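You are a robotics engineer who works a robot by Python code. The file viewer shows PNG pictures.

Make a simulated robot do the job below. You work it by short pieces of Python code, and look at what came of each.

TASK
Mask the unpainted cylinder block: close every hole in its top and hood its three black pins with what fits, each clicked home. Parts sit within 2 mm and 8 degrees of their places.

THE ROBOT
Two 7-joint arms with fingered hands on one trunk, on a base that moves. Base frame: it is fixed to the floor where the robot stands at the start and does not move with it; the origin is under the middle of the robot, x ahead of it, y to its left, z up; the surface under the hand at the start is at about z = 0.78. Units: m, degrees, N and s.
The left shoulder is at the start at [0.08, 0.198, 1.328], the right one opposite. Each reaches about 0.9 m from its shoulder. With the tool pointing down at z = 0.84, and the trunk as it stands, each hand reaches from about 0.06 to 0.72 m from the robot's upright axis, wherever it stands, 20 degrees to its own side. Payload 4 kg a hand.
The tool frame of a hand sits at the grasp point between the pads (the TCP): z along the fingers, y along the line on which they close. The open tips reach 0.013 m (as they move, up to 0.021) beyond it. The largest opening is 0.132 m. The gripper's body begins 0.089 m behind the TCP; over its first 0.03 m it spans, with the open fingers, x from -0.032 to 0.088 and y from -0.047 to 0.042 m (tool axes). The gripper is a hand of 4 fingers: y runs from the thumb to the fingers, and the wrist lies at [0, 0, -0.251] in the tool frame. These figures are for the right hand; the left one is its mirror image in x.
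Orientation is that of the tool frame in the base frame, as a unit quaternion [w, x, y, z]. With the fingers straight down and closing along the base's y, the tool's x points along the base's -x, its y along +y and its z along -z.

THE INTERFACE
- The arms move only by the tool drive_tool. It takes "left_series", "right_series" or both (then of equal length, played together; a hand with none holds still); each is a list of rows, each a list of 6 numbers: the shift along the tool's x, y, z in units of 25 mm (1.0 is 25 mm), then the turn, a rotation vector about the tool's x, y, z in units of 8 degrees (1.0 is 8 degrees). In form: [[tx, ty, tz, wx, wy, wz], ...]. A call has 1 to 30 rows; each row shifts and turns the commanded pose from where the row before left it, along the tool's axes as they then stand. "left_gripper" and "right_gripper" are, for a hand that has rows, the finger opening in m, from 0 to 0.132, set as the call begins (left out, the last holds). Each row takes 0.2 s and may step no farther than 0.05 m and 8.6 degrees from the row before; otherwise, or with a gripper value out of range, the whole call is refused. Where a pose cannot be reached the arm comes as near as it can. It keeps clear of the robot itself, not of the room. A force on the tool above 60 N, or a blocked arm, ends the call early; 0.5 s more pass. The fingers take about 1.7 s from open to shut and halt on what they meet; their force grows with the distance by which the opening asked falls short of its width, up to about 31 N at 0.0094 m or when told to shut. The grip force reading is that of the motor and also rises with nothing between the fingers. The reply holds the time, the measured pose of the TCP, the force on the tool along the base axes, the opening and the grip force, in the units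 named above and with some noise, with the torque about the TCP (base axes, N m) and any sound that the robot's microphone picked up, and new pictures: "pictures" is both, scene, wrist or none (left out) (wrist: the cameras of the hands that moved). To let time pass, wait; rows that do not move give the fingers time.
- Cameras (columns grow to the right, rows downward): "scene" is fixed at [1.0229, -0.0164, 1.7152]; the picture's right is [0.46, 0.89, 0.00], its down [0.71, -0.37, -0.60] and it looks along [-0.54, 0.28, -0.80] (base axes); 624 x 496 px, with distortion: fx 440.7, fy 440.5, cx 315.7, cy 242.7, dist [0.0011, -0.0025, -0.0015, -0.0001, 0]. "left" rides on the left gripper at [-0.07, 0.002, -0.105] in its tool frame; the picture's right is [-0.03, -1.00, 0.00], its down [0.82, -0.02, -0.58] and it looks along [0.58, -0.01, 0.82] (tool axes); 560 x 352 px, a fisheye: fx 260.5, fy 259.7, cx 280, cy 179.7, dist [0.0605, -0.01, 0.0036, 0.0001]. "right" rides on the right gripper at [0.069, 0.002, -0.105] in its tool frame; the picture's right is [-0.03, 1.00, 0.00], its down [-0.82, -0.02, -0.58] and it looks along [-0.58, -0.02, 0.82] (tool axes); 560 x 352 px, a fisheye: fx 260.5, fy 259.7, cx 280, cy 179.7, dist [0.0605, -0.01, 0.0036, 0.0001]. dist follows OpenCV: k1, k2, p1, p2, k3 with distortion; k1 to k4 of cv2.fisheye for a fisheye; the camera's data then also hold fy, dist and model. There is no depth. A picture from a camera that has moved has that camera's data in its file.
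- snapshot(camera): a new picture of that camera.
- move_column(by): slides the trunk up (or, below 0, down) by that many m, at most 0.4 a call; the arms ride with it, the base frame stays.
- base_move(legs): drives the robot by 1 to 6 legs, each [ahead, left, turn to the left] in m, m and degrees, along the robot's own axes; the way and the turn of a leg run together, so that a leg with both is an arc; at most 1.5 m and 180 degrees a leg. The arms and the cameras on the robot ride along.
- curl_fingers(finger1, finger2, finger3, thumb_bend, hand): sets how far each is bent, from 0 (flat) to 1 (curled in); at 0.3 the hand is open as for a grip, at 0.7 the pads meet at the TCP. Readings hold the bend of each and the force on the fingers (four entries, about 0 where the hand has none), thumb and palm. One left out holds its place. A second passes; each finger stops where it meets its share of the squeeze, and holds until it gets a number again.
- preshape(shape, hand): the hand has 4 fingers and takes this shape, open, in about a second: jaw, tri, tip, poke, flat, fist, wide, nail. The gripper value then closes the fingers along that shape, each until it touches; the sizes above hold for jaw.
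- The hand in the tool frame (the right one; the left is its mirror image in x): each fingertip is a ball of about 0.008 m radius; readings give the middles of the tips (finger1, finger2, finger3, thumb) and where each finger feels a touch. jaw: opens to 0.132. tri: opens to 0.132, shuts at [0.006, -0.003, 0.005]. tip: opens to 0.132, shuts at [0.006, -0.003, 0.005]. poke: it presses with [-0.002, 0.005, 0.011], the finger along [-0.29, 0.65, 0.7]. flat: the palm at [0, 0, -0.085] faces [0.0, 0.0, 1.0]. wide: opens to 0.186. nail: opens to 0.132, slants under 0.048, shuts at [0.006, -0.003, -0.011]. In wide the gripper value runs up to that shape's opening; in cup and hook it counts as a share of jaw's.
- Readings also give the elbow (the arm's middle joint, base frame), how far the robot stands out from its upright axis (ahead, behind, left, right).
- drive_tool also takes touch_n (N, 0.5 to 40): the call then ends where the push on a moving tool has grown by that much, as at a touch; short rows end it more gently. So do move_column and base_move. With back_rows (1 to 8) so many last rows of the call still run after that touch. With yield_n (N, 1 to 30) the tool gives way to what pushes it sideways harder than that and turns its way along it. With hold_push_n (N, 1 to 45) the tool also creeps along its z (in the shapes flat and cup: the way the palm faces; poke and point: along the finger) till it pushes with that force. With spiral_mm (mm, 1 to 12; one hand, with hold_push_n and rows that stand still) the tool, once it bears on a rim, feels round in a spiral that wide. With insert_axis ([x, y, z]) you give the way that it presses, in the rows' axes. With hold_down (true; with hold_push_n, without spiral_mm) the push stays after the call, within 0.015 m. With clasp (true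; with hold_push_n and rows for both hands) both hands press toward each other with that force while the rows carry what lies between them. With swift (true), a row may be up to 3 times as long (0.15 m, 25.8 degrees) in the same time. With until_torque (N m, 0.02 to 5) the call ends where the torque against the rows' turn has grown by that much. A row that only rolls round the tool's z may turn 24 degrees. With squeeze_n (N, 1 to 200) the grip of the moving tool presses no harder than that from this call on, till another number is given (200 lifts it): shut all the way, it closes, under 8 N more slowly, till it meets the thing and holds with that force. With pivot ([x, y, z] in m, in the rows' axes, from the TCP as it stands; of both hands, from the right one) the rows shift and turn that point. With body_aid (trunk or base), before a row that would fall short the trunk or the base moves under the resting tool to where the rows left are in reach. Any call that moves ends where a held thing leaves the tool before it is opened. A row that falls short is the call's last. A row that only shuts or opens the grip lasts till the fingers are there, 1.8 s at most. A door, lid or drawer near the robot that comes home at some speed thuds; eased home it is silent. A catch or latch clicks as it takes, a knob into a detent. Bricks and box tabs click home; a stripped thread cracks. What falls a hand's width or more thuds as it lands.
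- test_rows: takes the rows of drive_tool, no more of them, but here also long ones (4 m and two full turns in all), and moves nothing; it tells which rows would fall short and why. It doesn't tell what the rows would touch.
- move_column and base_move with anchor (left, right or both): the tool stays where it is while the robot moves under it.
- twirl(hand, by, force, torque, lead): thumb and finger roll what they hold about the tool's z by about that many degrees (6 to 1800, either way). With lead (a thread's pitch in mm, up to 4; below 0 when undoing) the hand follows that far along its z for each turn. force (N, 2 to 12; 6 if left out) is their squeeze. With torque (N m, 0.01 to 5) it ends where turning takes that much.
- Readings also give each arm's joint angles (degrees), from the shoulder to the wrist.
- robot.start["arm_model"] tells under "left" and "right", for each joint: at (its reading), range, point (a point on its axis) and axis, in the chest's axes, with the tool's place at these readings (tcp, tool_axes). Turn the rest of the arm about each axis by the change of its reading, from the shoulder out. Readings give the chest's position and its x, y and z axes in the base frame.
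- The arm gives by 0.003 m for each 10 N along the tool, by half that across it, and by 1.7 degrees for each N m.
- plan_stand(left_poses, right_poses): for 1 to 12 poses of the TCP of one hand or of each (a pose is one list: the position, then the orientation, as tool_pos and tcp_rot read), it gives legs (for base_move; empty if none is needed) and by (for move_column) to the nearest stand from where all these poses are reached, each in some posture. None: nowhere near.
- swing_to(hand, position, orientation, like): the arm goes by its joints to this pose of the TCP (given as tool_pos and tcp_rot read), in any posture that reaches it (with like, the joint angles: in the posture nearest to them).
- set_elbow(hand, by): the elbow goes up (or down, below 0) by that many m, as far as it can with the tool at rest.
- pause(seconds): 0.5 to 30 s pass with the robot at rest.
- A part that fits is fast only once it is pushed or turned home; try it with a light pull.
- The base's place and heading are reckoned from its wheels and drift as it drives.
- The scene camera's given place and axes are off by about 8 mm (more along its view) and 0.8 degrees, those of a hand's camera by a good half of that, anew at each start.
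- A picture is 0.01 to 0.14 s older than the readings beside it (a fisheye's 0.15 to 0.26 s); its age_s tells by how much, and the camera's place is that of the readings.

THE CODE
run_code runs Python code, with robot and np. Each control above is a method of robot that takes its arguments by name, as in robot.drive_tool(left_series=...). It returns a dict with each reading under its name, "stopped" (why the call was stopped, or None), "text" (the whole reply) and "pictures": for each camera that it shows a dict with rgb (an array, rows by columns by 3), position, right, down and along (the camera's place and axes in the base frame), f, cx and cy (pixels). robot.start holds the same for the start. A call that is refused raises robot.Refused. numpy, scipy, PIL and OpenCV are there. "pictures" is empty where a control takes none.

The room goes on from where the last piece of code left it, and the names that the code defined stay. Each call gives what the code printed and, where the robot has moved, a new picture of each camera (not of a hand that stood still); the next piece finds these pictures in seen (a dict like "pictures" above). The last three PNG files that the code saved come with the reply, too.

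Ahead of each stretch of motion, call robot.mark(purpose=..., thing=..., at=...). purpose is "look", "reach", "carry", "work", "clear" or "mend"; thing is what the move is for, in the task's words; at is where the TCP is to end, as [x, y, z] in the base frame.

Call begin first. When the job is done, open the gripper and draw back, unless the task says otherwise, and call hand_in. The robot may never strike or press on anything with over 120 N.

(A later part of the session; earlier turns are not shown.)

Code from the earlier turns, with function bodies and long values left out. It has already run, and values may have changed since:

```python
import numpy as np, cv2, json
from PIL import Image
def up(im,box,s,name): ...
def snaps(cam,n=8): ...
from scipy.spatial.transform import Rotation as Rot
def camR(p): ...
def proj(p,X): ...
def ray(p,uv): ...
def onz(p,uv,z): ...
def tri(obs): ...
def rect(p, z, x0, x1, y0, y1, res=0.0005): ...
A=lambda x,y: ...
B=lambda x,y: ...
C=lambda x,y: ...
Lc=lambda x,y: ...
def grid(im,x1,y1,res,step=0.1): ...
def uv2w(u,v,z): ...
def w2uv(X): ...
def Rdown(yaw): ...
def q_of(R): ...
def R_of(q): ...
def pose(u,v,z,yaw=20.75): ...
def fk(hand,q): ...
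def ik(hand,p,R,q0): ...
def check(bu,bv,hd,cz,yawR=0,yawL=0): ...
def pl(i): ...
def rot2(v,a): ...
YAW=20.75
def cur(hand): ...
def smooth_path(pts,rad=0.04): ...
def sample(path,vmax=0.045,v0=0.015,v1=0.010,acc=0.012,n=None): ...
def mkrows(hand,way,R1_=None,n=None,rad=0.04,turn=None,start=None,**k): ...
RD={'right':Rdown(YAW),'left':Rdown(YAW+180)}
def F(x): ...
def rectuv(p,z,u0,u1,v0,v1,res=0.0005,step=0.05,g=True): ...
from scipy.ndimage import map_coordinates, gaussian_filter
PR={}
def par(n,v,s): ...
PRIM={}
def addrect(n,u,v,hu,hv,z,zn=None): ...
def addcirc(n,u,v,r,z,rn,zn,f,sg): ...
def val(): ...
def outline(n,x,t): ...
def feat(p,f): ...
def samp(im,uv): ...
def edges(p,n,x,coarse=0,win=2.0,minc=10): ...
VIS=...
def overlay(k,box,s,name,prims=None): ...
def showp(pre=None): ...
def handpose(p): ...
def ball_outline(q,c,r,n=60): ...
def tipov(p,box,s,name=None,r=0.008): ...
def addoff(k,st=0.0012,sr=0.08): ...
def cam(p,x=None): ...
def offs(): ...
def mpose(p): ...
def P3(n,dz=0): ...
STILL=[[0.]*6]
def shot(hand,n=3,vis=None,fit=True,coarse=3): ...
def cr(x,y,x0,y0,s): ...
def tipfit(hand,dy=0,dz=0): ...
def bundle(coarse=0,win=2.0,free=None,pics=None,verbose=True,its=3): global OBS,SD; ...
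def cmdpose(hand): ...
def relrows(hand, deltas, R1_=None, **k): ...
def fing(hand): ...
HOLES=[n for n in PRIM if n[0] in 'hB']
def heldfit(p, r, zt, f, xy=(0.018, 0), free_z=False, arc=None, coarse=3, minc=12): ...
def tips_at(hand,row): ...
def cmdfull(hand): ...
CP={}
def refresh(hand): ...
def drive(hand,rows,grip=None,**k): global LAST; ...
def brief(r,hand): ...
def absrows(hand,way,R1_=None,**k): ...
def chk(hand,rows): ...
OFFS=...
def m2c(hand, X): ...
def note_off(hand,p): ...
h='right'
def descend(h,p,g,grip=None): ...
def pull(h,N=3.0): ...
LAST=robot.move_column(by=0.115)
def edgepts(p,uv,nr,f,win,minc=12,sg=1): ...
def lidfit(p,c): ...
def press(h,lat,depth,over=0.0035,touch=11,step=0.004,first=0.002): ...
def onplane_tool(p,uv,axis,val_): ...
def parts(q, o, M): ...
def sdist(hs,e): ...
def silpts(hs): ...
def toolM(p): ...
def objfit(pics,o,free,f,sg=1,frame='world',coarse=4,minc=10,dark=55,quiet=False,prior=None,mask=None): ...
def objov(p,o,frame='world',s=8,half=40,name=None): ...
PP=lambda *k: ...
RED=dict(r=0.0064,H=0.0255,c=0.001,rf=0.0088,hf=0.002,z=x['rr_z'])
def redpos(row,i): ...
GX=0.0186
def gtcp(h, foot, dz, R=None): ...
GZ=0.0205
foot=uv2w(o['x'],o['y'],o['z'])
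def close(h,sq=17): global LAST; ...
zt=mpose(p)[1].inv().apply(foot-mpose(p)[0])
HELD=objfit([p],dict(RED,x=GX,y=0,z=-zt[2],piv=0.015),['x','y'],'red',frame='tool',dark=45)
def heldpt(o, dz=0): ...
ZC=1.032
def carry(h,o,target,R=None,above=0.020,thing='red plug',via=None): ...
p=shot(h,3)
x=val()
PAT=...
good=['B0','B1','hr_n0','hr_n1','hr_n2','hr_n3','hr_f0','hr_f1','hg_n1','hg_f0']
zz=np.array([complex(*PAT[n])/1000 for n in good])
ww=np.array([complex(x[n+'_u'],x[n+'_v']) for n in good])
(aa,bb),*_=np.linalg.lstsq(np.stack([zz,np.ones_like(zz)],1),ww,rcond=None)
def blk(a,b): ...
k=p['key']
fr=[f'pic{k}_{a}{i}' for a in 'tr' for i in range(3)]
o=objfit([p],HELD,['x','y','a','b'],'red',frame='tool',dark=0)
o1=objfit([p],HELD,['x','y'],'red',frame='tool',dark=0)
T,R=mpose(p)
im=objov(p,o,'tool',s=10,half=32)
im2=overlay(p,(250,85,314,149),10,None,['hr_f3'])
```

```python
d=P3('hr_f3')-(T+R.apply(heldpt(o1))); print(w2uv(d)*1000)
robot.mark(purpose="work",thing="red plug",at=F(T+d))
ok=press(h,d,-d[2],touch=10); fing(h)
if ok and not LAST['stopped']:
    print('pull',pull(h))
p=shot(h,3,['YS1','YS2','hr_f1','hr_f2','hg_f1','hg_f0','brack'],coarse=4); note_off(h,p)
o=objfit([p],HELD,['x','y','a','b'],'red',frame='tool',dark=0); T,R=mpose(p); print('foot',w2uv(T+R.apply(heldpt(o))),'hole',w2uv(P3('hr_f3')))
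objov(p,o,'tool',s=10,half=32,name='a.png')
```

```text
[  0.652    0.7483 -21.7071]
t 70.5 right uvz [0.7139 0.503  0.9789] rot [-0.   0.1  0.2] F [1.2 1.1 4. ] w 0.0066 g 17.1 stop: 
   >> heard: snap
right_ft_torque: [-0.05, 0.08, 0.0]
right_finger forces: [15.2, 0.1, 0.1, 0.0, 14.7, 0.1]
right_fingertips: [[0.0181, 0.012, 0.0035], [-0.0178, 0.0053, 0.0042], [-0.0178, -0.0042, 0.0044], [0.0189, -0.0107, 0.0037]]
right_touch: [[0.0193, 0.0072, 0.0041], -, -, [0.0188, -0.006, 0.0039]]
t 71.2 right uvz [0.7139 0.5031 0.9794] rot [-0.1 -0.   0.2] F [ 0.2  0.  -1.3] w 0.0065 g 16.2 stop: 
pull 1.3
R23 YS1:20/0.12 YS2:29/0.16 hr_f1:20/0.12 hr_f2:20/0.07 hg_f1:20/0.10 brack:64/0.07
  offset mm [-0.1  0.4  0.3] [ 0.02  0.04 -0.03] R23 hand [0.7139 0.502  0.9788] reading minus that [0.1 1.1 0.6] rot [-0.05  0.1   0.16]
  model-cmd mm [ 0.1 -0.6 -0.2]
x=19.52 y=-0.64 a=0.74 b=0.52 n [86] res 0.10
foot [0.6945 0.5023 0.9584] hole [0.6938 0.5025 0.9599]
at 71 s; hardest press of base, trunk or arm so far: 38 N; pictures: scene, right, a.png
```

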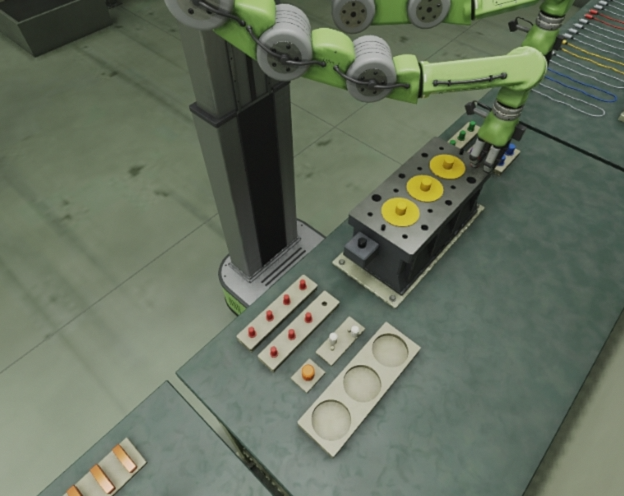

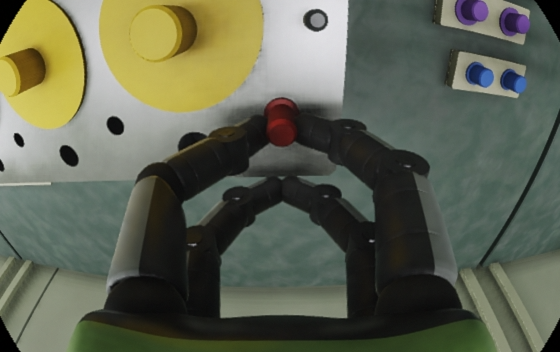

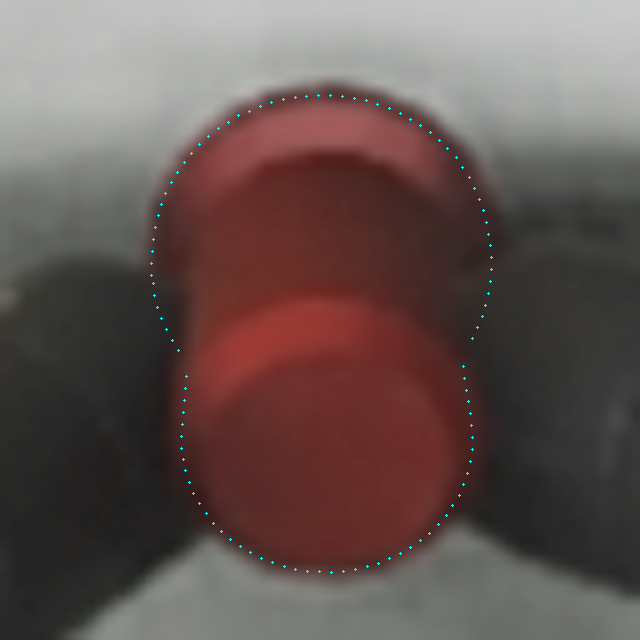

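```python
drive(h,absrows(h,[CP[h]+[0,0,0.0012]],n=1)+STILL*2)
assert LAST['right_ft_force'][2]<-1.8
def pull(h,N=3.0):
    f=np.array(LAST[h+'_ft_force']); d=np.array([f[0]*0.00010,f[1]*0.00010,(f[2]*0.0005+N*0.0008)])
    r=drive(h,absrows(h,[CP[h]+d],n=1)+STILL*2); return -r[h+'_ft_force'][2]
def leave_to(h,foot,gz,thing_old,thing,rel,opening,R=None,above=0.030,via=None):
    R=R or RD[h]; g=gtcp(h,foot,gz,R); hov=m2c(h,g+[0,0,above]); b=w2uv(hov)
    robot.mark(purpose="clear",thing=thing_old,at=F(CP[h]+[0,0,0.04]))
    drive(h,STILL,rel)
    top=np.r_[CP[h][:2],ZC]
    side=uv2w(max(b[0],0.62),min(0.07,b[1]+0.15),ZC) if h=='right' else uv2w(max(b[0],0.62),max(0.64,b[1]-0.15),ZC)
    way=[top]+(via or [])+[side,hov+[0,0,0.035],hov]
    rows=absrows(h,way,R,rad=0.035,v0=0.012,v1=0.005,acc=0.01)+STILL*2
    chk(h,rows); robot.mark(purpose="reach",thing=thing,at=F(g))
    # the fingers widen only once they are above the knobs
    if opening-rel>0.003:
        drive(h,rows[:4]); drive(h,rows[4:],opening)
    else: drive(h,rows)
def pick(h,foot,MOD,f,vis,gz,R=None,sq=17,lift=0.0012):
    p=shot(h,3,vis,coarse=5); note_off(h,p); f_=w2uv(foot)
    o=objfit([p],dict(MOD,x=f_[0],y=f_[1],z=f_[2]),['x','y'],f); f2=uv2w(o['x'],o['y'],o['z'])
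    print('  part minus model',np.round(w2uv(f2-foot)*1000,1)); assert np.linalg.norm(f2-foot)<0.003 and o['_res']<0.5
    g=gtcp(h,f2,gz,R); assert np.linalg.norm((g-mpose(p)[0])[:2])<0.005
    descend(h,p,g); assert abs(LAST[h+'_ft_force'][2])<3
    close(h,sq)
    p=shot(h,3,vis,coarse=3); note_off(h,p); T,R_=mpose(p); zt=R_.inv().apply(f2-T); print('  foot by rack',np.round(zt*1000,1))
    return objfit([p],dict(MOD,x=zt[0],y=-zt[1],z=-zt[2]+lift,piv=zt[2]-0.005),['x','y'],f,frame='tool',dark=0)
RV2=['rrack2','wrack']
leave_to(h,redpos(2,2),GZ,'red plug','red plug',0.028,0.028)
HELD=pick(h,redpos(2,2),RED,'red',RV2,GZ)
carry(h,HELD,P3('hr_f2'))
def aim(h,HELD,f,vis,target,dark=0):
    p=shot(h,3,vis,coarse=5); note_off(h,p)
    o=objfit([p],HELD,['x','y','a','b'],f,frame='tool',dark=dark); o1=objfit([p],HELD,['x','y'],f,frame='tool',dark=dark)
    T,R=mpose(p); tilt=np.degrees(np.hypot(o['a'],o['b']))
    d=target-(T+R.apply(heldpt(o1) if tilt<2.5 else heldpt(o,-0.006)-[0,0,0.006])); print('  to go, mm',np.round(w2uv(d)*1000,2),'tilt %.1f'%tilt)
    objov(p,o,'tool',s=8,half=40,name='a.png')
    return d,tilt,o,p
d,tilt,o,p=aim(h,HELD,'red',['YS0','YS1','YS2','hr_f1','hr_f0','hg_f0'],P3('hr_f2'))
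```

```text
t 71.9 right uvz [0.7123 0.5027 0.9803] rot [-0.1 -0.   0.2] F [-1.  -0.3 -4.5] w 0.0061 g 17.0 stop: 
t 73.3 right uvz [0.7139 0.5025 0.98  ] rot [-0.1 -0.   0.2] F [-0.7  0.1 -0.1] w 0.0276 g 0.1 stop: 
t 77.8 right uvz [ 0.6317 -0.028   0.8487] rot [-0.   0.1  0.2] F [-0.5  0.6 -0.1] w 0.0277 g 0.0 stop: 
R24 rrack2:62/0.10 wrack:50/0.14
  offset mm [-0.7 -0.7 -0.3] [-0.02  0.02 -0.  ] R24 hand [ 0.6313 -0.0294  0.85  ] reading minus that [ 0.4  1.4 -1.3] rot [-0.02  0.18  0.17]
  model-cmd mm [-2.  -2.3  1.4]
x=613.40 y=-28.76 n [87] res 0.12
  part minus model [-0.1  0.1  0. ]
t 79.0 right uvz [ 0.6325 -0.0267  0.8207] rot [-0.   0.1  0.2] F [0.3 1.  0.6] w 0.0277 g 0.2 stop: 
t 80.7 right uvz [ 0.6325 -0.0268  0.8207] rot [-0.1 -0.   0.2] F [-0.1 -0.3 -0.2] w 0.0055 g 9.6 stop: 
t 81.2 right uvz [ 0.6326 -0.0269  0.8207] rot [-0.1 -0.   0.2] F [0.3 0.3 0.6] w 0.0053 g 10.6 stop: 
t 81.7 right uvz [ 0.6326 -0.0268  0.8207] rot [-0.1 -0.   0.2] F [ 0.7 -0.2 -0.1] w 0.0053 g 12.3 stop: 
right_ft_torque: [-0.02, 0.0, 0.0]
right_finger forces: [10.7, 0.1, 0.0, 0.0, 10.8, 0.0]
right_fingertips: [[0.0179, 0.012, 0.0047], [-0.018, 0.0045, 0.0047], [-0.0182, -0.0062, 0.0043], [0.017, -0.0124, 0.0051]]
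right_touch: [[0.0189, 0.0074, 0.0044], -, -, [0.019, -0.0069, 0.0056]]
R25 rrack2:56/0.08 wrack:20/0.19
  offset mm [-1.1 -0.3  0.7] [-0.02  0.01  0.04] R25 hand [ 0.6324 -0.0288  0.82  ] reading minus that [0.2 2.  0.7] rot [-0.02  0.12  0.2 ]
  model-cmd mm [-1.5 -2.3  1.4]
  foot by rack [19.   0.  20.6]
x=20.08 y=0.12 n [81] res 0.19
t 86.1 right uvz [0.7132 0.4045 1.0002] rot [-0.1 -0.   0.2] F [ 0.3  0.6 -0.1] w 0.005 g 17.2 stop: 
R26 YS0:30/0.10 YS1:30/0.25 YS2:28/0.09 hr_f1:20/0.11 hr_f0:20/0.06 hg_f0:20/0.08
  offset mm [ 1.3 -0.6 -0. ] [ 0.04  0.01 -0.05] R26 hand [0.7132 0.402  0.9999] reading minus that [-0.   2.5  0.3] rot [-0.07  0.09  0.18]
  model-cmd mm [-0.5 -0.8  0.4]
x=20.30 y=-0.08 a=-0.24 b=-0.47 n [88] res 0.14
x=20.33 y=-0.06 n [91] res 0.14
  to go, mm [  0.61   0.43 -20.69] tilt 0.5
at 86 s; hardest press of base, trunk or arm so far: 38 N; pictures: scene, right, a.png
```

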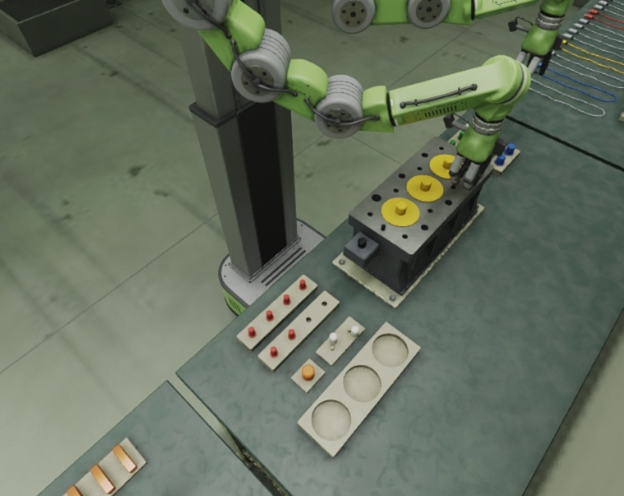

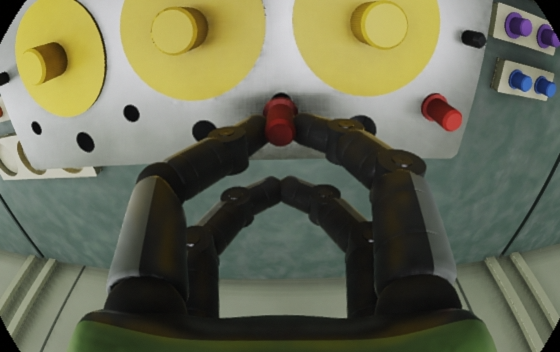

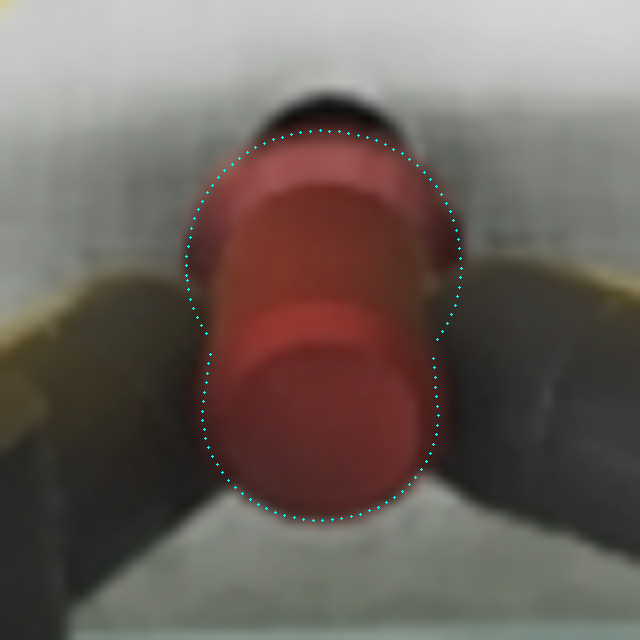

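```python
def seat(h,d,p,HELD,f,vis,target,thing,touch=10,over=0.004):
    robot.mark(purpose="work",thing=thing,at=F(mpose(p)[0]+d))
    ok=press(h,d,-d[2],touch=touch,over=over); pl=None
    if ok:
        pl=pull(h); print('  pull',pl)
    p=shot(h,3,vis,coarse=4)
    o=objfit([p],HELD,['x','y','a','b'],f,frame='tool',dark=0); T,R=mpose(p); e=w2uv(T+R.apply(heldpt(o))-target)*1000; print('  foot minus seat, mm',np.round(e,2))
    objov(p,o,'tool',s=8,half=40,name='b.png')
    return ok and pl>1.5 and abs(e[2])<2.5
V_=['YS0','YS1','YS2','hr_f1','hr_f0','hg_f0']
print(seat(h,d,p,HELD,'red',V_,P3('hr_f2'),'red plug')); fing(h)
```

```text
t 87.9 right uvz [0.7144 0.4035 0.9785] rot [-0.   0.1  0.2] F [-0.1  0.8  6.1] w 0.005 g 16.3 stop: 
   >> heard: snap
t 88.6 right uvz [0.7136 0.4037 0.9789] rot [0.  0.  0.2] F [ 0.3  0.8 -3.4] w 0.005 g 16.9 stop: 
  pull 3.4
R27 YS0:21/0.13 YS1:29/0.19 YS2:28/0.16 hr_f1:20/0.10 hr_f0:20/0.15 hg_f0:20/0.12
  offset mm [ 1.2 -1.1  0.2] [ 0.05  0.03 -0.07] R27 hand [0.7138 0.4023 0.9793] reading minus that [-0.2  1.4 -0.4] rot [-0.1   0.07  0.14]
x=20.32 y=-0.11 a=0.78 b=0.96 n [90] res 0.16
  foot minus seat, mm [ 0.28 -0.33  0.09]
True
right_ft_torque: [0.04, -0.07, 0.0]
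right_finger forces: [15.9, 0.1, 0.0, 0.1, 14.9, 0.1]
right_fingertips: [[0.0179, 0.012, 0.0047], [-0.0176, 0.0044, 0.0044], [-0.0182, -0.0062, 0.0043], [0.0172, -0.0111, 0.0048]]
right_touch: [[0.0184, 0.0067, 0.0048], -, -, [0.0195, -0.0069, 0.0044]]
at 89 s; hardest press of base, trunk or arm so far: 38 N; pictures: scene, right, b.png
```

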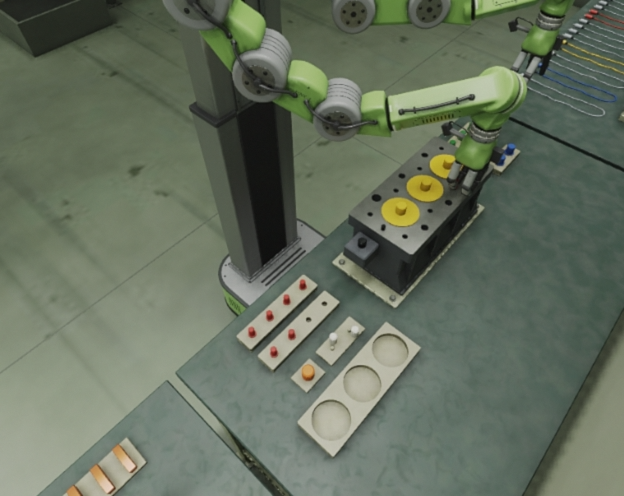

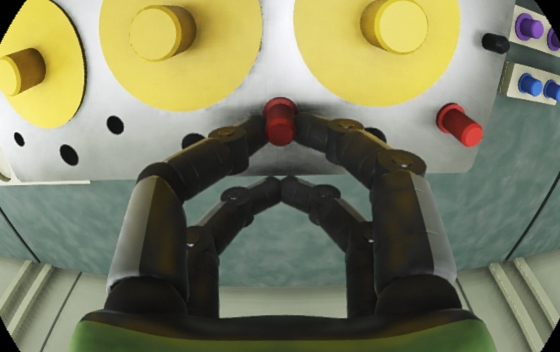

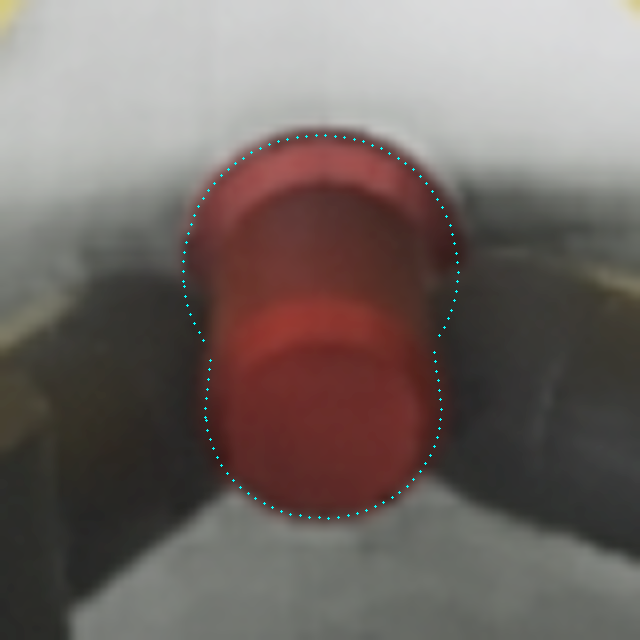

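```python
def close(h,sq=17):
    global LAST
    drive(h,STILL*4,0.0,squeeze_n=sq)
    for i in range(4):
        ff=LAST[h+'_finger forces']
        if min(ff[0],ff[4])>6: break
        LAST=robot.pause(seconds=0.5)
    ff=LAST[h+'_finger forces']; print('  fingers',ff,LAST[h+'_fingertips'][0],LAST[h+'_fingertips'][3])
    assert min(ff[0],ff[4])>5,'no grip'
def redcycle(row,i,hole,visr,vish,rel=0.028,R=None,gz=GZ,via=None):
    global HELD,d,p
    leave_to(h,redpos(row,i),gz,'red plug','red plug',rel,0.028)
    HELD=pick(h,redpos(row,i),RED,'red',visr,gz)
    carry(h,HELD,P3(hole),R,via=via)
    d,tilt,o,p=aim(h,HELD,'red',vish,P3(hole))
    assert tilt<3 and np.hypot(d[0],d[1])<0.004 and o['_res']<0.4
    assert seat(h,d,p,HELD,'red',vish,P3(hole),'red plug')
redcycle(2,1,'hr_f1',['rrack2','orack'],['YS0','YS1','YS2','hr_f0'])
```

```text
t 89.9 right uvz [0.7134 0.4038 0.9802] rot [-0.1  0.1  0.2] F [-0.8  0.7 -0.2] w 0.0288 g 0.0 stop: 
t 94.0 right uvz [ 0.6338 -0.0823  0.8503] rot [-0.   0.1  0.2] F [ 0.  -0.2  0. ] w 0.029 g 0.1 stop: 
R28 rrack2:60/0.12 orack:41/0.43
  offset mm [-1.2 -0.2  1.4] [-0.03  0.    0.02] R28 hand [ 0.6328 -0.0844  0.8502] reading minus that [0.9 2.2 0.1] rot [-0.04  0.06  0.2 ]
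  model-cmd mm [-0.7 -1.9  1.6]
x=613.23 y=-84.92 n [83] res 0.17
  part minus model [-0.1 -0.1  0. ]
t 95.2 right uvz [ 0.6318 -0.0847  0.8195] rot [-0.   0.1  0.2] F [ 0.2 -0.6 -0.1] w 0.029 g 0.1 stop: 
t 97.3 right uvz [ 0.6316 -0.0846  0.8195] rot [-0.   0.1  0.2] F [-0.2  0.4  1. ] w 0.0069 g 16.8 stop: 
  fingers [9.7, 0.1, 0.0, 0.1, 9.5, 0.0] [0.0179, 0.0117, 0.0052] [0.018, -0.0114, 0.0041]
R29 rrack2:59/0.09 orack:36/0.42
  offset mm [-0.2 -0.2 -0.6] [-0.05  0.    0.05] R29 hand [ 0.6312 -0.0858  0.8197] reading minus that [ 0.4  1.3 -0.2] rot [-0.09  0.04  0.19]
  model-cmd mm [-1.3 -2.7  1.3]
  foot by rack [18.   1.  20.3]
x=18.63 y=-0.10 n [77] res 0.12
t 101.3 right uvz [0.7109 0.3048 0.9988] rot [-0.1  0.1  0.2] F [-0.3 -0.3  0.1] w 0.007 g 16.3 stop: 
R30 YS0:30/0.13 YS1:29/0.17 YS2:27/0.23 hr_f0:20/0.19
  offset mm [0.1 0.4 0.2] [-0.03  0.01  0.  ] R30 hand [0.7114 0.302  0.9994] reading minus that [-0.5  2.8 -0.6] rot [-0.13  0.14  0.22]
  model-cmd mm [-0.5 -0.8  0.6]
x=19.17 y=0.23 a=-1.01 b=0.35 n [89] res 0.18
x=19.18 y=0.24 n [87] res 0.23
  to go, mm [  0.86   0.63 -20.5 ] tilt 1.1
t 103.1 right uvz [0.7134 0.3043 0.9772] rot [0.  0.  0.2] F [ 0.9 -0.4  2.9] w 0.0069 g 17.2 stop: 
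   >> heard: snap
t 103.8 right uvz [0.712  0.3035 0.9773] rot [-0.1  0.1  0.2] F [ 0.9  1.4 -1.7] w 0.0068 g 17.2 stop: 
  pull 1.7
R31 YS0:30/0.11 YS1:29/0.24 YS2:24/0.19 hr_f0:20/0.23
  offset mm [ 0.6 -0.7  0.4] [-0.01  0.02 -0.02] R31 hand [0.7122 0.3023 0.9782] reading minus that [-0.2  1.2 -0.9] rot [-0.11 -0.03  0.17]
x=18.81 y=0.08 a=-0.13 b=0.32 n [88] res 0.28
  foot minus seat, mm [ 0.45 -0.14 -0.72]
at 104 s; hardest press of base, trunk or arm so far: 38 N; pictures: scene, right, a.png, b.png
```

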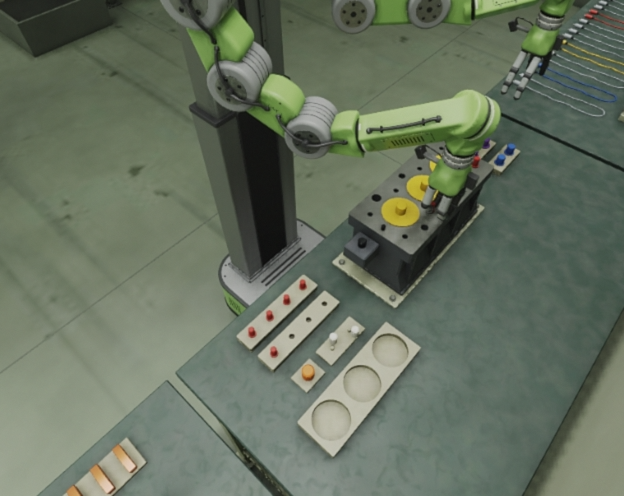

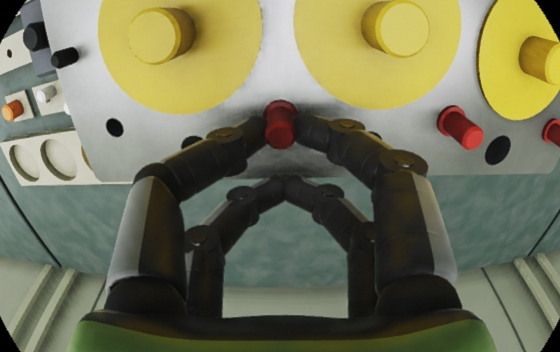

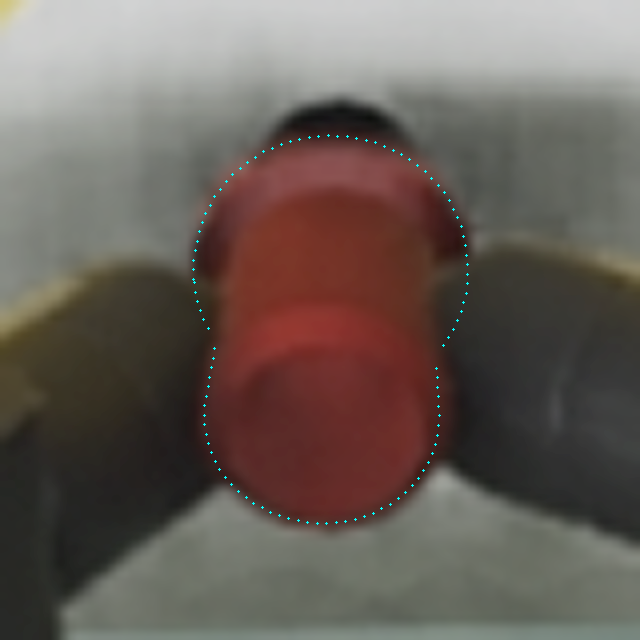

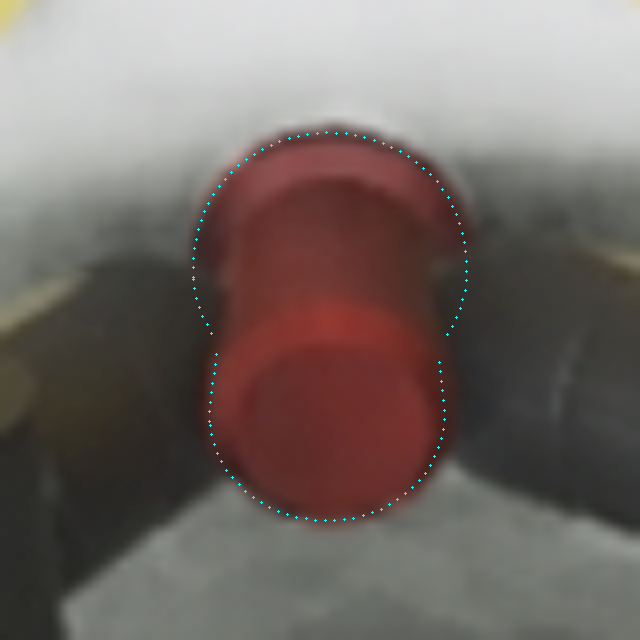

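```python
def pull(h,N=3.4):
    f=np.array(LAST[h+'_ft_force']); d=np.array([f[0]*0.00008,f[1]*0.00008,(max(f[2],3.5)*0.0005+N*0.0008)])
    r=drive(h,absrows(h,[CP[h]+d],n=1)+STILL*2); return -r[h+'_ft_force'][2]
redcycle(2,0,'hr_f0',['rrack2'],['YS0','YS1','YS2','hg_f1'])
```

```text
t 105.0 right uvz [0.7121 0.3029 0.9797] rot [-0.1  0.1  0.2] F [-0.4 -0.   0.5] w 0.0292 g 0.0 stop: 
t 109.5 right uvz [ 0.6324 -0.1394  0.8488] rot [-0.   0.1  0.2] F [ 0.8  0.1 -0.4] w 0.0296 g 0.1 stop: 
R32 rrack2:63/0.06
  offset mm [-0.4 -1.4  1.2] [-0.    0.    0.01] R32 hand [ 0.6315 -0.1426  0.8508] reading minus that [ 0.9  3.2 -2. ] rot [-0.08  0.07  0.18]
  model-cmd mm [-1.3 -4.   2.2]
x=613.15 y=-141.37 n [86] res 0.14
  part minus model [ 0.  -0.6  0. ]
t 110.6 right uvz [ 0.6323 -0.1368  0.8181] rot [-0.   0.1  0.2] F [-0.5 -0.2  0.1] w 0.0296 g 0.0 stop: 
t 112.7 right uvz [ 0.6322 -0.1369  0.8181] rot [-0.   0.1  0.2] F [ 0.3 -0.4  0.2] w 0.0072 g 16.8 stop: 
  fingers [12.7, 0.0, 0.0, 0.0, 13.1, 0.0] [0.0181, 0.0093, 0.0031] [0.0175, -0.0129, 0.0041]
R33 rrack2:61/0.07
  offset mm [-0.1 -2.   1. ] [-0.02 -0.01 -0.02] R33 hand [ 0.6322 -0.1395  0.819 ] reading minus that [ 0.   2.7 -0.9] rot [ 0.03 -0.03  0.21]
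  model-cmd mm [-0.8 -2.1  1.2]
  foot by rack [19.1 -1.8 19.5]
x=20.36 y=1.42 n [100] res 0.20
t 117.1 right uvz [0.713  0.2056 0.9994] rot [0.  0.  0.2] F [ 0.9  0.1 -0.3] w 0.0073 g 17.2 stop: 
R34 YS0:28/0.13 YS1:26/0.31 hg_f1:20/0.22
  offset mm [1.3 0.9 0.4] [-0.03 -0.01  0.01] R34 hand [0.7135 0.2041 0.9992] reading minus that [-0.5  1.6  0.2] rot [-0.01  0.11  0.26]
  model-cmd mm [ 0.3 -0.4  1.5]
x=20.13 y=1.52 a=-0.25 b=0.94 n [91] res 0.16
x=20.15 y=1.54 n [91] res 0.16
  to go, mm [ -0.67  -0.26 -21.02] tilt 1.0
t 119.0 right uvz [0.7133 0.2044 0.9759] rot [-0.   0.1  0.2] F [0.2 0.2 6.5] w 0.0078 g 16.6 stop: 
   >> heard: snap
t 119.8 right uvz [0.7122 0.2051 0.9771] rot [0.  0.  0.2] F [ 2.9  2.3 -4.4] w 0.0079 g 17.2 stop: 
  pull 4.4
R35 YS0:28/0.10 YS1:23/0.20 hg_f1:20/0.22
  offset mm [1.  0.  0.4] [-0.03  0.   -0.02] R35 hand [0.7131 0.203  0.9776] reading minus that [-1.   2.1 -0.5] rot [-0.02  0.01  0.23]
x=20.00 y=1.21 a=0.27 b=0.55 n [87] res 0.13
  foot minus seat, mm [ 0.57 -0.55 -0.63]
at 120 s; hardest press of base, trunk or arm so far: 38 N; pictures: scene, right, a.png, b.png
```

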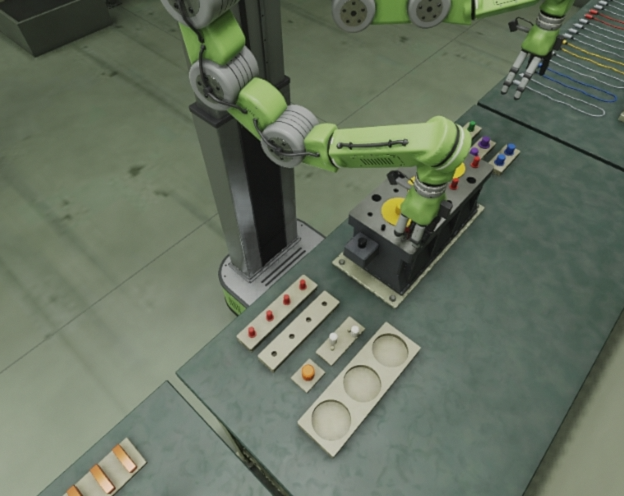

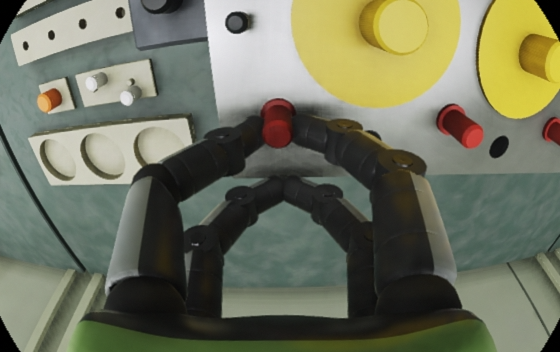

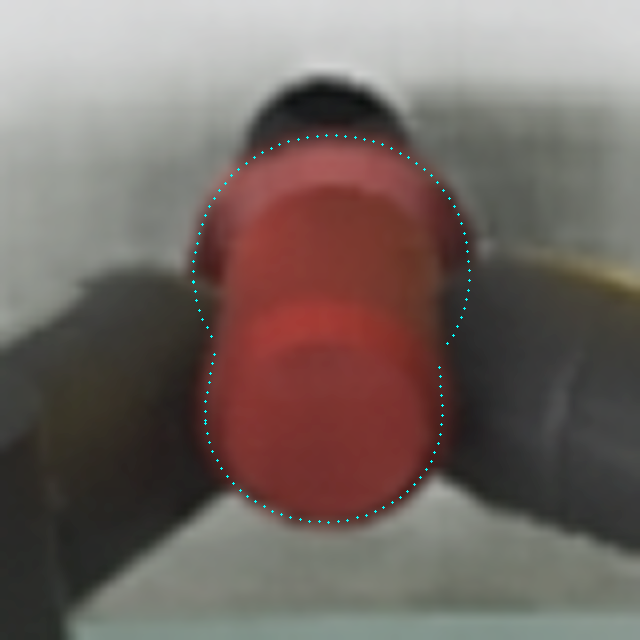

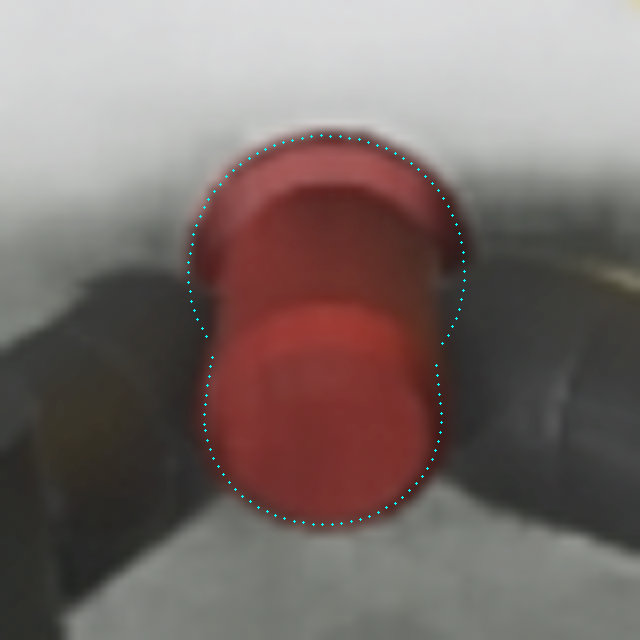

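```python
def finger_pts(yt):
    yd=np.interp(yt,[4,16.5,31],[24,33,44]); zd=np.interp(yt,[4,16.5,31],[-11,-13.5,-16]); ym=np.interp(yt,[4,16.5,31],[44,49,55]); zm=np.interp(yt,[4,16.5,31],[-42,-44,-49])
    t=np.linspace(0,1,10)[:,None]; a=np.array([yt,5,8.7]);b=np.array([yd,zd,10.5]);c=np.array([ym,zm,12]);e=np.array([35,-90,13])
    return np.vstack([a+(b-a)*t,b+(c-b)*t,c+(e-c)*t])
def clearance(pos,theta,ball_h,knob_d,rel,obst):
    # block frame, mm; theta: direction of the idle pair from the part (0 = away from the robot, + to the left)
    th=np.radians(theta); al=np.array([np.cos(th),np.sin(th)]); ac=np.array([-np.sin(th),np.cos(th)]); best=(1e9,None)
    for off,yts in ((0,np.linspace(knob_d/2+5,rel/2+9,3)),(36.6,np.linspace(4,rel/2+9,5))):
        for yt in yts:
            fp=finger_pts(yt)
            for s in(1,-1):
                xy=np.array(pos)+off*al+s*fp[:,:1]*ac; z=ball_h+5-fp[:,1]
                for n,(a,b,r,top) in obst.items():
                    dr=np.maximum(np.hypot(xy[:,0]-a,xy[:,1]-b)-r,0); dz=np.maximum(z-top,0); dd=(np.hypot(dr,dz)-fp[:,2]).min()
                    if dd<best[0]: best=(round(dd,1),n)
    return best
OB={f'Yk{i}':(0,100*(i-1),12,22.4) for i in range(3)}; OB.update({f'Yf{i}':(0,100*(i-1),43,2.6) for i in range(3)})
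OB.update({f'rf{i}':(48,-150+100*i,7,25.5) for i in range(4)}); OB.update(pin0=(0,-166,5,14),pin1=(0,166,5,14))
for name,pos in(('n0',(-48,-150)),('n1',(-48,-50)),('n3',(-48,150))):
    for bh in (15,17.5):
        print(name,bh,[(th,)+clearance(pos,th,bh,14,22,OB) for th in(-40,-30,-20,0,20,30,40)])
OB2=dict(OB); OB2.update({f'rn{i}':(-48,-150+100*i,7,25.5) for i in range(4)})
for name,pos,kd,rel in(('g_n1',(-66,0),17,28),('b_n0',(-68,-100),24,34),('g_f0',(66,-100),17,28),('b_f2',(68,100),24,34)):
    print(name,[(th,)+clearance(pos,th,15,kd,rel,OB2) for th in(-20,0,20)])
OB3={k:v for k,v in OB2.items() if k!='pin0'}
print('hood',[(th,)+clearance((0,-166),th,18,17,27,OB3) for th in(-90,-70,-60,-50,-40,-30,-20,0)])
```

```text
n0 15 [(-40, np.float64(-3.1), 'pin0'), (-30, np.float64(-0.5), 'pin0'), (-20, np.float64(0.6), 'pin0'), (0, np.float64(-2.2), 'pin0'), (20, np.float64(-2.9), 'pin0'), (30, np.float64(1.6), 'pin0'), (40, np.float64(3.7), 'Yf0')]
n0 17.5 [(-40, np.float64(-2.1), 'pin0'), (-30, np.float64(0.1), 'pin0'), (-20, np.float64(1.2), 'pin0'), (0, np.float64(-1.4), 'pin0'), (20, np.float64(-1.3), 'pin0'), (30, np.float64(3.3), 'pin0'), (40, np.float64(6.2), 'Yf0')]
n1 15 [(-40, np.float64(3.7), 'Yf0'), (-30, np.float64(3.7), 'Yf0'), (-20, np.float64(3.7), 'Yf0'), (0, np.float64(1.7), 'Yk1'), (20, np.float64(3.7), 'Yf1'), (30, np.float64(3.7), 'Yf1'), (40, np.float64(3.7), 'Yf1')]
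n1 17.5 [(-40, np.float64(6.2), 'Yf0'), (-30, np.float64(6.2), 'Yf0'), (-20, np.float64(4.8), 'Yk0'), (0, np.float64(3.3), 'Yk1'), (20, np.float64(4.8), 'Yk1'), (30, np.float64(6.2), 'Yf1'), (40, np.float64(6.2), 'Yf1')]
n3 15 [(-40, np.float64(3.7), 'Yf2'), (-30, np.float64(1.6), 'pin1'), (-20, np.float64(-2.9), 'pin1'), (0, np.float64(-2.2), 'pin1'), (20, np.float64(0.6), 'pin1'), (30, np.float64(-0.5), 'pin1'), (40, np.float64(-3.1), 'pin1')]
n3 17.5 [(-40, np.float64(6.2), 'Yf2'), (-30, np.float64(3.3), 'pin1'), (-20, np.float64(-1.3), 'pin1'), (0, np.float64(-1.4), 'pin1'), (20, np.float64(1.2), 'pin1'), (30, np.float64(0.1), 'pin1'), (40, np.float64(-2.1), 'pin1')]
g_n1 [(-20, np.float64(-7.0), 'rn1'), (0, np.float64(3.7), 'Yf1'), (20, np.float64(-7.0), 'rn2')]
b_n0 [(-20, np.float64(-9.0), 'rn0'), (0, np.float64(3.7), 'Yf0'), (20, np.float64(-9.0), 'rn1')]
g_f0 [(-20, np.float64(1.8), 'rf0'), (0, np.float64(6.8), 'rf0'), (20, np.float64(1.8), 'rf1')]
b_f2 [(-20, np.float64(0.8), 'rf2'), (0, np.float64(7.3), 'rf3'), (20, np.float64(0.8), 'rf3')]
hood [(-90, np.float64(6.0), 'rn0'), (-70, np.float64(2.1), 'rf0'), (-60, np.float64(3.7), 'rf0'), (-50, np.float64(6.9), 'rf0'), (-40, np.float64(-0.5), 'rf0'), (-30, np.float64(-7.0), 'rf0'), (-20, np.float64(-9.3), 'rf0'), (0, np.float64(-5.1), 'rf0')]
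at 120 s; hardest press of base, trunk or arm so far: 38 N; pictures: none, as the robot has not moved
```

```python
def mkrows(hand,way,R1_=None,n=None,rad=0.04,start=None,hold=(0,0),**k):
    p,R=start
    path=smooth_path([p]+list(way),rad)
    P_,f=sample(path,n=n,**k); n=len(P_)
    if R1_ is None: R1_=R
    rv=(R1_*R.inv()).as_rotvec(); rows=[];pp=p;RR=R
    a,b=hold if n>sum(hold)+2 else (0,0)
    for i in range(n):
        g=np.clip((i+1-a)/(n-a-b),0,1); g=0.5*g+0.5*g*g*(3-2*g)
        Rn=Rot.from_rotvec(rv*g)*R
        rows.append([float(a_) for a_ in np.r_[RR.inv().apply(P_[i]-pp)/0.025,np.degrees((RR.inv()*Rn).as_rotvec())/8]])
        pp,RR=P_[i],Rn
    return rows
def carry(h,o,target,R=None,above=0.020,thing='red plug',via=None):
    R=R or RD[h]; seat=target-R.apply(heldpt(o)); hov=m2c(h,seat+[0,0,above]); a=w2uv(CP[h]); b=w2uv(hov)
    side=0.06 if h=='right' else 0.64
    way=[CP[h]+[0,0,0.06],uv2w(max(0.5*(a[0]+b[0]),0.615),(min if h=='right' else max)(side,a[1]+(0.15 if h=='right' else -0.15)),ZC+0.012)]
    way+= (via or [])+[np.r_[hov[:2],max(ZC+0.004,hov[2]+0.015)],hov]
    rows=absrows(h,way,R,rad=0.035,v0=0.008,v1=0.005,acc=0.009,hold=(2,2))+STILL*3
    chk(h,rows); robot.mark(purpose="carry",thing=thing,at=F(seat)); drive(h,rows)
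def leave_to(h,foot,gz,thing_old,thing,rel,opening,R=None,above=0.030,via=None):
    R=R or RD[h]; g=gtcp(h,foot,gz,R); hov=m2c(h,g+[0,0,above]); b=w2uv(hov)
    top=np.r_[CP[h][:2],ZC]
    side=uv2w(max(b[0],0.615),min(0.07,b[1]+0.15),ZC) if h=='right' else uv2w(max(b[0],0.615),max(0.64,b[1]-0.15),ZC)
    way=[top]+(via or [])+[side,hov+[0,0,0.035],hov]
    rows=absrows(h,way,R,rad=0.035,v0=0.012,v1=0.005,acc=0.01,hold=(2,2))+STILL*3
    chk(h,rows)
    robot.mark(purpose="clear",thing=thing_old,at=F(top)); drive(h,STILL,rel)
    robot.mark(purpose="reach",thing=thing,at=F(g)); drive(h,rows)
def pick(h,foot,MOD,f,vis,gz,R=None,sq=17,lift=0.0013,opening=None):
    p=shot(h,3,vis,coarse=5); note_off(h,p); f_=w2uv(foot)
    o=objfit([p],dict(MOD,x=f_[0],y=f_[1],z=f_[2]),['x','y'],f); f2=uv2w(o['x'],o['y'],o['z'])
    print('  part minus model',np.round(w2uv(f2-foot)*1000,1)); assert np.linalg.norm(f2-foot)<0.003 and o['_res']<0.5
    g=gtcp(h,f2,gz,R); assert np.linalg.norm((g-mpose(p)[0])[:2])<0.005
    descend(h,p,g,opening); assert abs(LAST[h+'_ft_force'][2])<3
    close(h,sq)
    p=shot(h,3,vis,coarse=3); note_off(h,p); T,R_=mpose(p); zt=R_.inv().apply(f2-T); print('  foot by rack',np.round(zt*1000,1))
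    return objfit([p],dict(MOD,x=zt[0],y=-zt[1],z=-zt[2]+lift,piv=zt[2]-0.005),['x','y'],f,frame='tool',dark=0)
GX=0.0182; GZ2=0.022
leave_to(h,redpos(1,0),GZ2,'red plug','red plug',0.024,0.024)
print(LAST['right_joint angles'])
HELD=pick(h,redpos(1,0),RED,'red',['rrack1','rrack2'],GZ2)
carry(h,HELD,P3('hr_n3'),Rdown(YAW-40)); print(LAST['right_joint angles'])
V_=['YS2','YS1','hg_n2','hr_n2','hg_n1']
d,tilt,o,p=aim(h,HELD,'red',V_,P3('hr_n3')); overlay(p,(0,0,560,250),2.5,'b.png',V_+['hr_n3'])
```

```text
t 121.8 right uvz [0.7118 0.2047 0.977 ] rot [-0.1  0.1  0.2] F [-0.1 -0.3 -0.1] w 0.0249 g 0.1 stop: 
t 126.1 right uvz [ 0.5617 -0.1388  0.8505] rot [-0.1  0.1  0.2] F [0.5 0.2 0.8] w 0.0249 g 0.0 stop: 
[38.2, -14.7, 37.4, 74.8, 138.9, 120.3, 10.3]
R36 rrack1:57/0.11 rrack2:41/0.10
  offset mm [-0.4 -1.8  1.2] [-0.01 -0.01 -0.03] R36 hand [ 0.5603 -0.141   0.8517] reading minus that [ 1.4  2.2 -1.2] rot [0.02 0.02 0.2 ]
  model-cmd mm [-2.1 -3.3  1.8]
x=542.81 y=-141.16 n [80] res 0.15
  part minus model [-0.2 -0.8  0. ]
t 127.4 right uvz [ 0.5633 -0.1361  0.8211] rot [-0.   0.1  0.2] F [ 0.2  1.1 -0.8] w 0.0249 g 0.1 stop: 
t 129.3 right uvz [ 0.5636 -0.1365  0.821 ] rot [-0.   0.1  0.2] F [-0.4  0.   0.1] w 0.0068 g 11.1 stop: 
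  fingers [9.1, 0.0, 0.0, 0.0, 9.0, 0.1] [0.0183, 0.0119, 0.0057] [0.0177, -0.0123, 0.0049]
R37 rrack1:57/0.17 rrack2:40/0.07
  offset mm [-1.7 -1.   1. ] [-0.01 -0.   -0.04] R37 hand [ 0.5618 -0.1402  0.8211] reading minus that [ 1.8  3.7 -0.1] rot [-0.06  0.07  0.2 ]
  model-cmd mm [-1.3 -2.3  1.4]
  foot by rack [19.  -0.9 21.7]
x=19.93 y=0.36 n [90] res 0.22
t 135.7 right uvz [0.6135 0.4908 1.0024] rot [ -0.1   0.1 -40. ] F [-0.6 -0.6  0.2] w 0.0065 g 17.1 stop: 
[-50.4, 24.8, 27.9, 59.4, 121.2, 146.4, 121.2]
R38 YS2:21/0.15 YS1:15/0.16 hg_n2:13/0.11
  offset mm [0.6 1.1 0.6] [-0.01 -0.    0.05] R38 hand [0.613  0.4904 1.002 ] reading minus that [0.4 0.4 0.4] rot [ -0.02   0.08 -39.97]
  model-cmd mm [-0.3 -0.2  1.7]
x=20.60 y=-0.27 a=1.14 b=2.25 n [86] res 0.17
x=20.07 y=-0.12 n [71] res 0.15
  to go, mm [ -0.15  -0.12 -21.84] tilt 2.5
at 136 s; hardest press of base, trunk or arm so far: 38 N; pictures: scene, right, a.png, b.png
```

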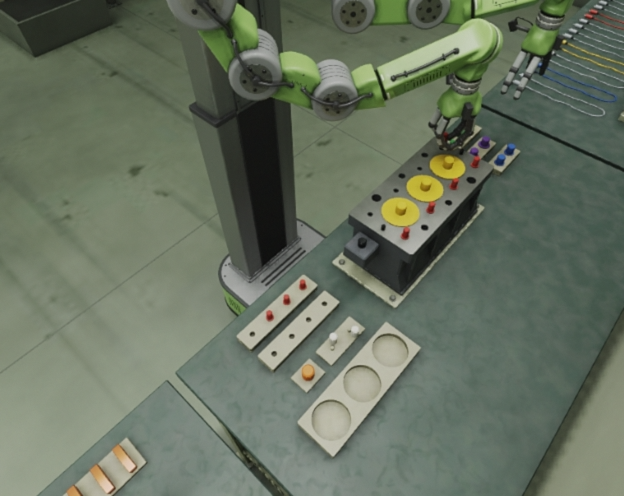

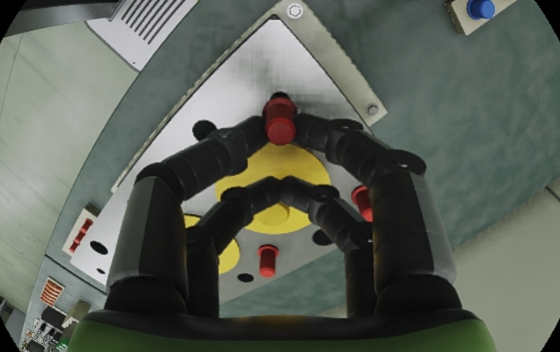

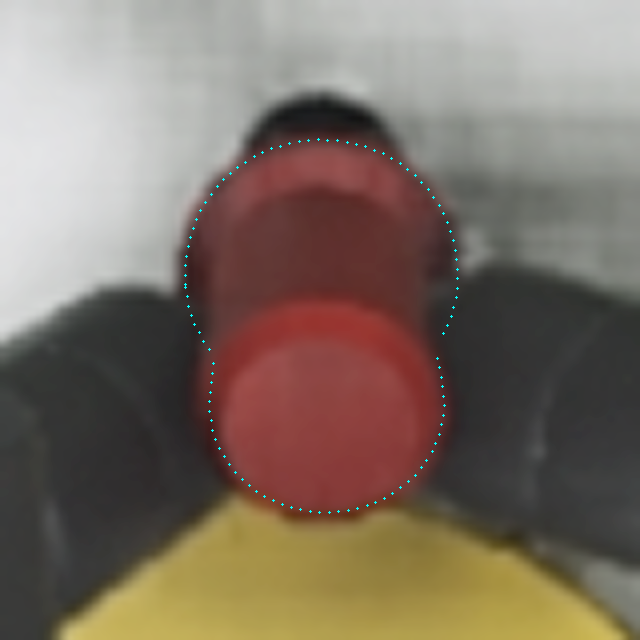

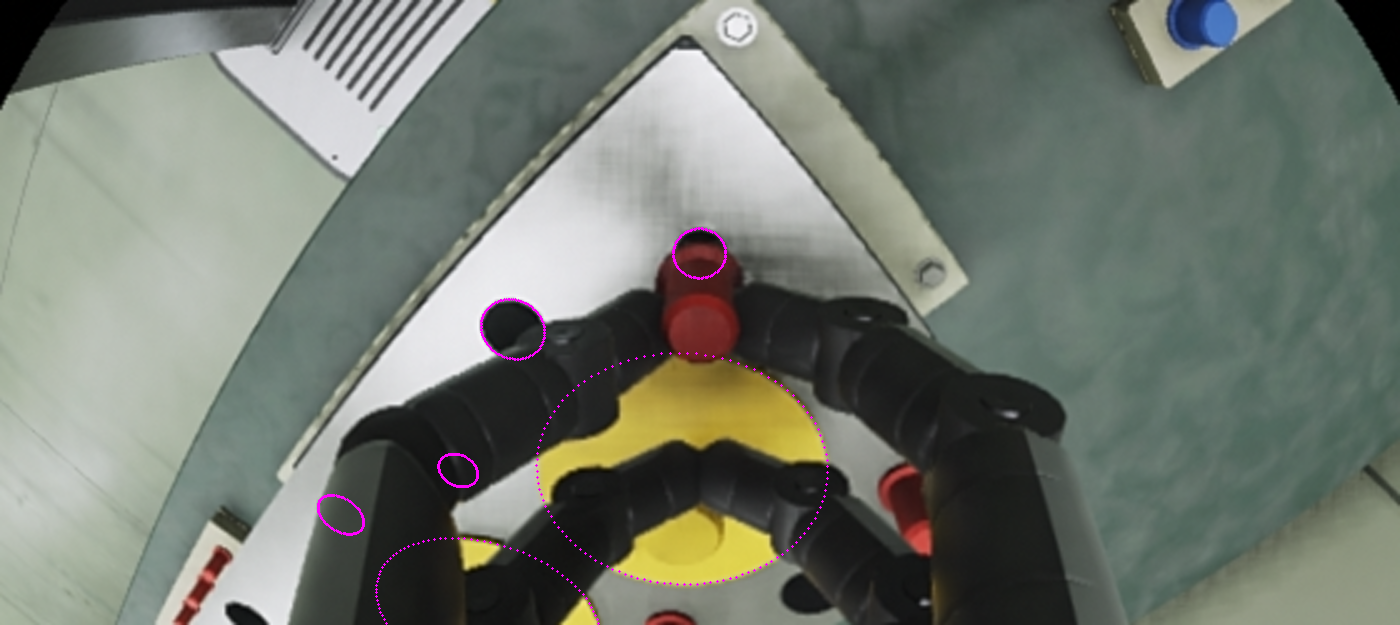

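```python
def feat(p,f):
    k='_g_'+f
    if k not in p:
        a=p['f32'] if 'f32' in p else p['rgb'].astype(np.float32); r,g,b=a[...,0],a[...,1],a[...,2]
        p[k]={'beige':lambda:r,'lum':lambda:(r+g+b)/3,'yellow':lambda:np.minimum(r,g)-b,'red':lambda:r-g,'green':lambda:g-np.maximum(r,b),'blue':lambda:np.maximum(b-r,0),'purple':lambda:(r+b)/2-g,'orange':lambda:r-b,'white':lambda:b,'deck':lambda:b}[f]()
        p[k]=gaussian_filter(p[k],0.5)
    return p[k]
addrect('deckr',bb.real,bb.imag,0.087,0.185,0,'deck_z'); PRIM['deckr']['f']='deck'
overlay(p,(0,0,560,250),2.5,'a.png',['deckr']); overlay('R22',(0,0,560,250),2.5,'b.png',['deckr'])
for k in('R7','R13','R16','R22','R26','R34'): VIS[k].append('deckr')
fr=['deckr_u','deckr_v','deckr_hu','deckr_hv']
for w in(5,3,2): bundle(win=w,free=fr,pics=['R7','R13','R16','R22','R26','R34'],verbose=False,its=2)
showp(['deckr','phi']); print(bb)
```

```text
phi -0.18±0.00; deckr_u 642.94±8.58; deckr_v 352.47±0.08; deckr_hu 90.30±8.58; deckr_hv 182.50±0.11
(0.6451934426183136+0.3525146178044185j)
at 136 s; hardest press of base, trunk or arm so far: 38 N; pictures: a.png, b.png
```

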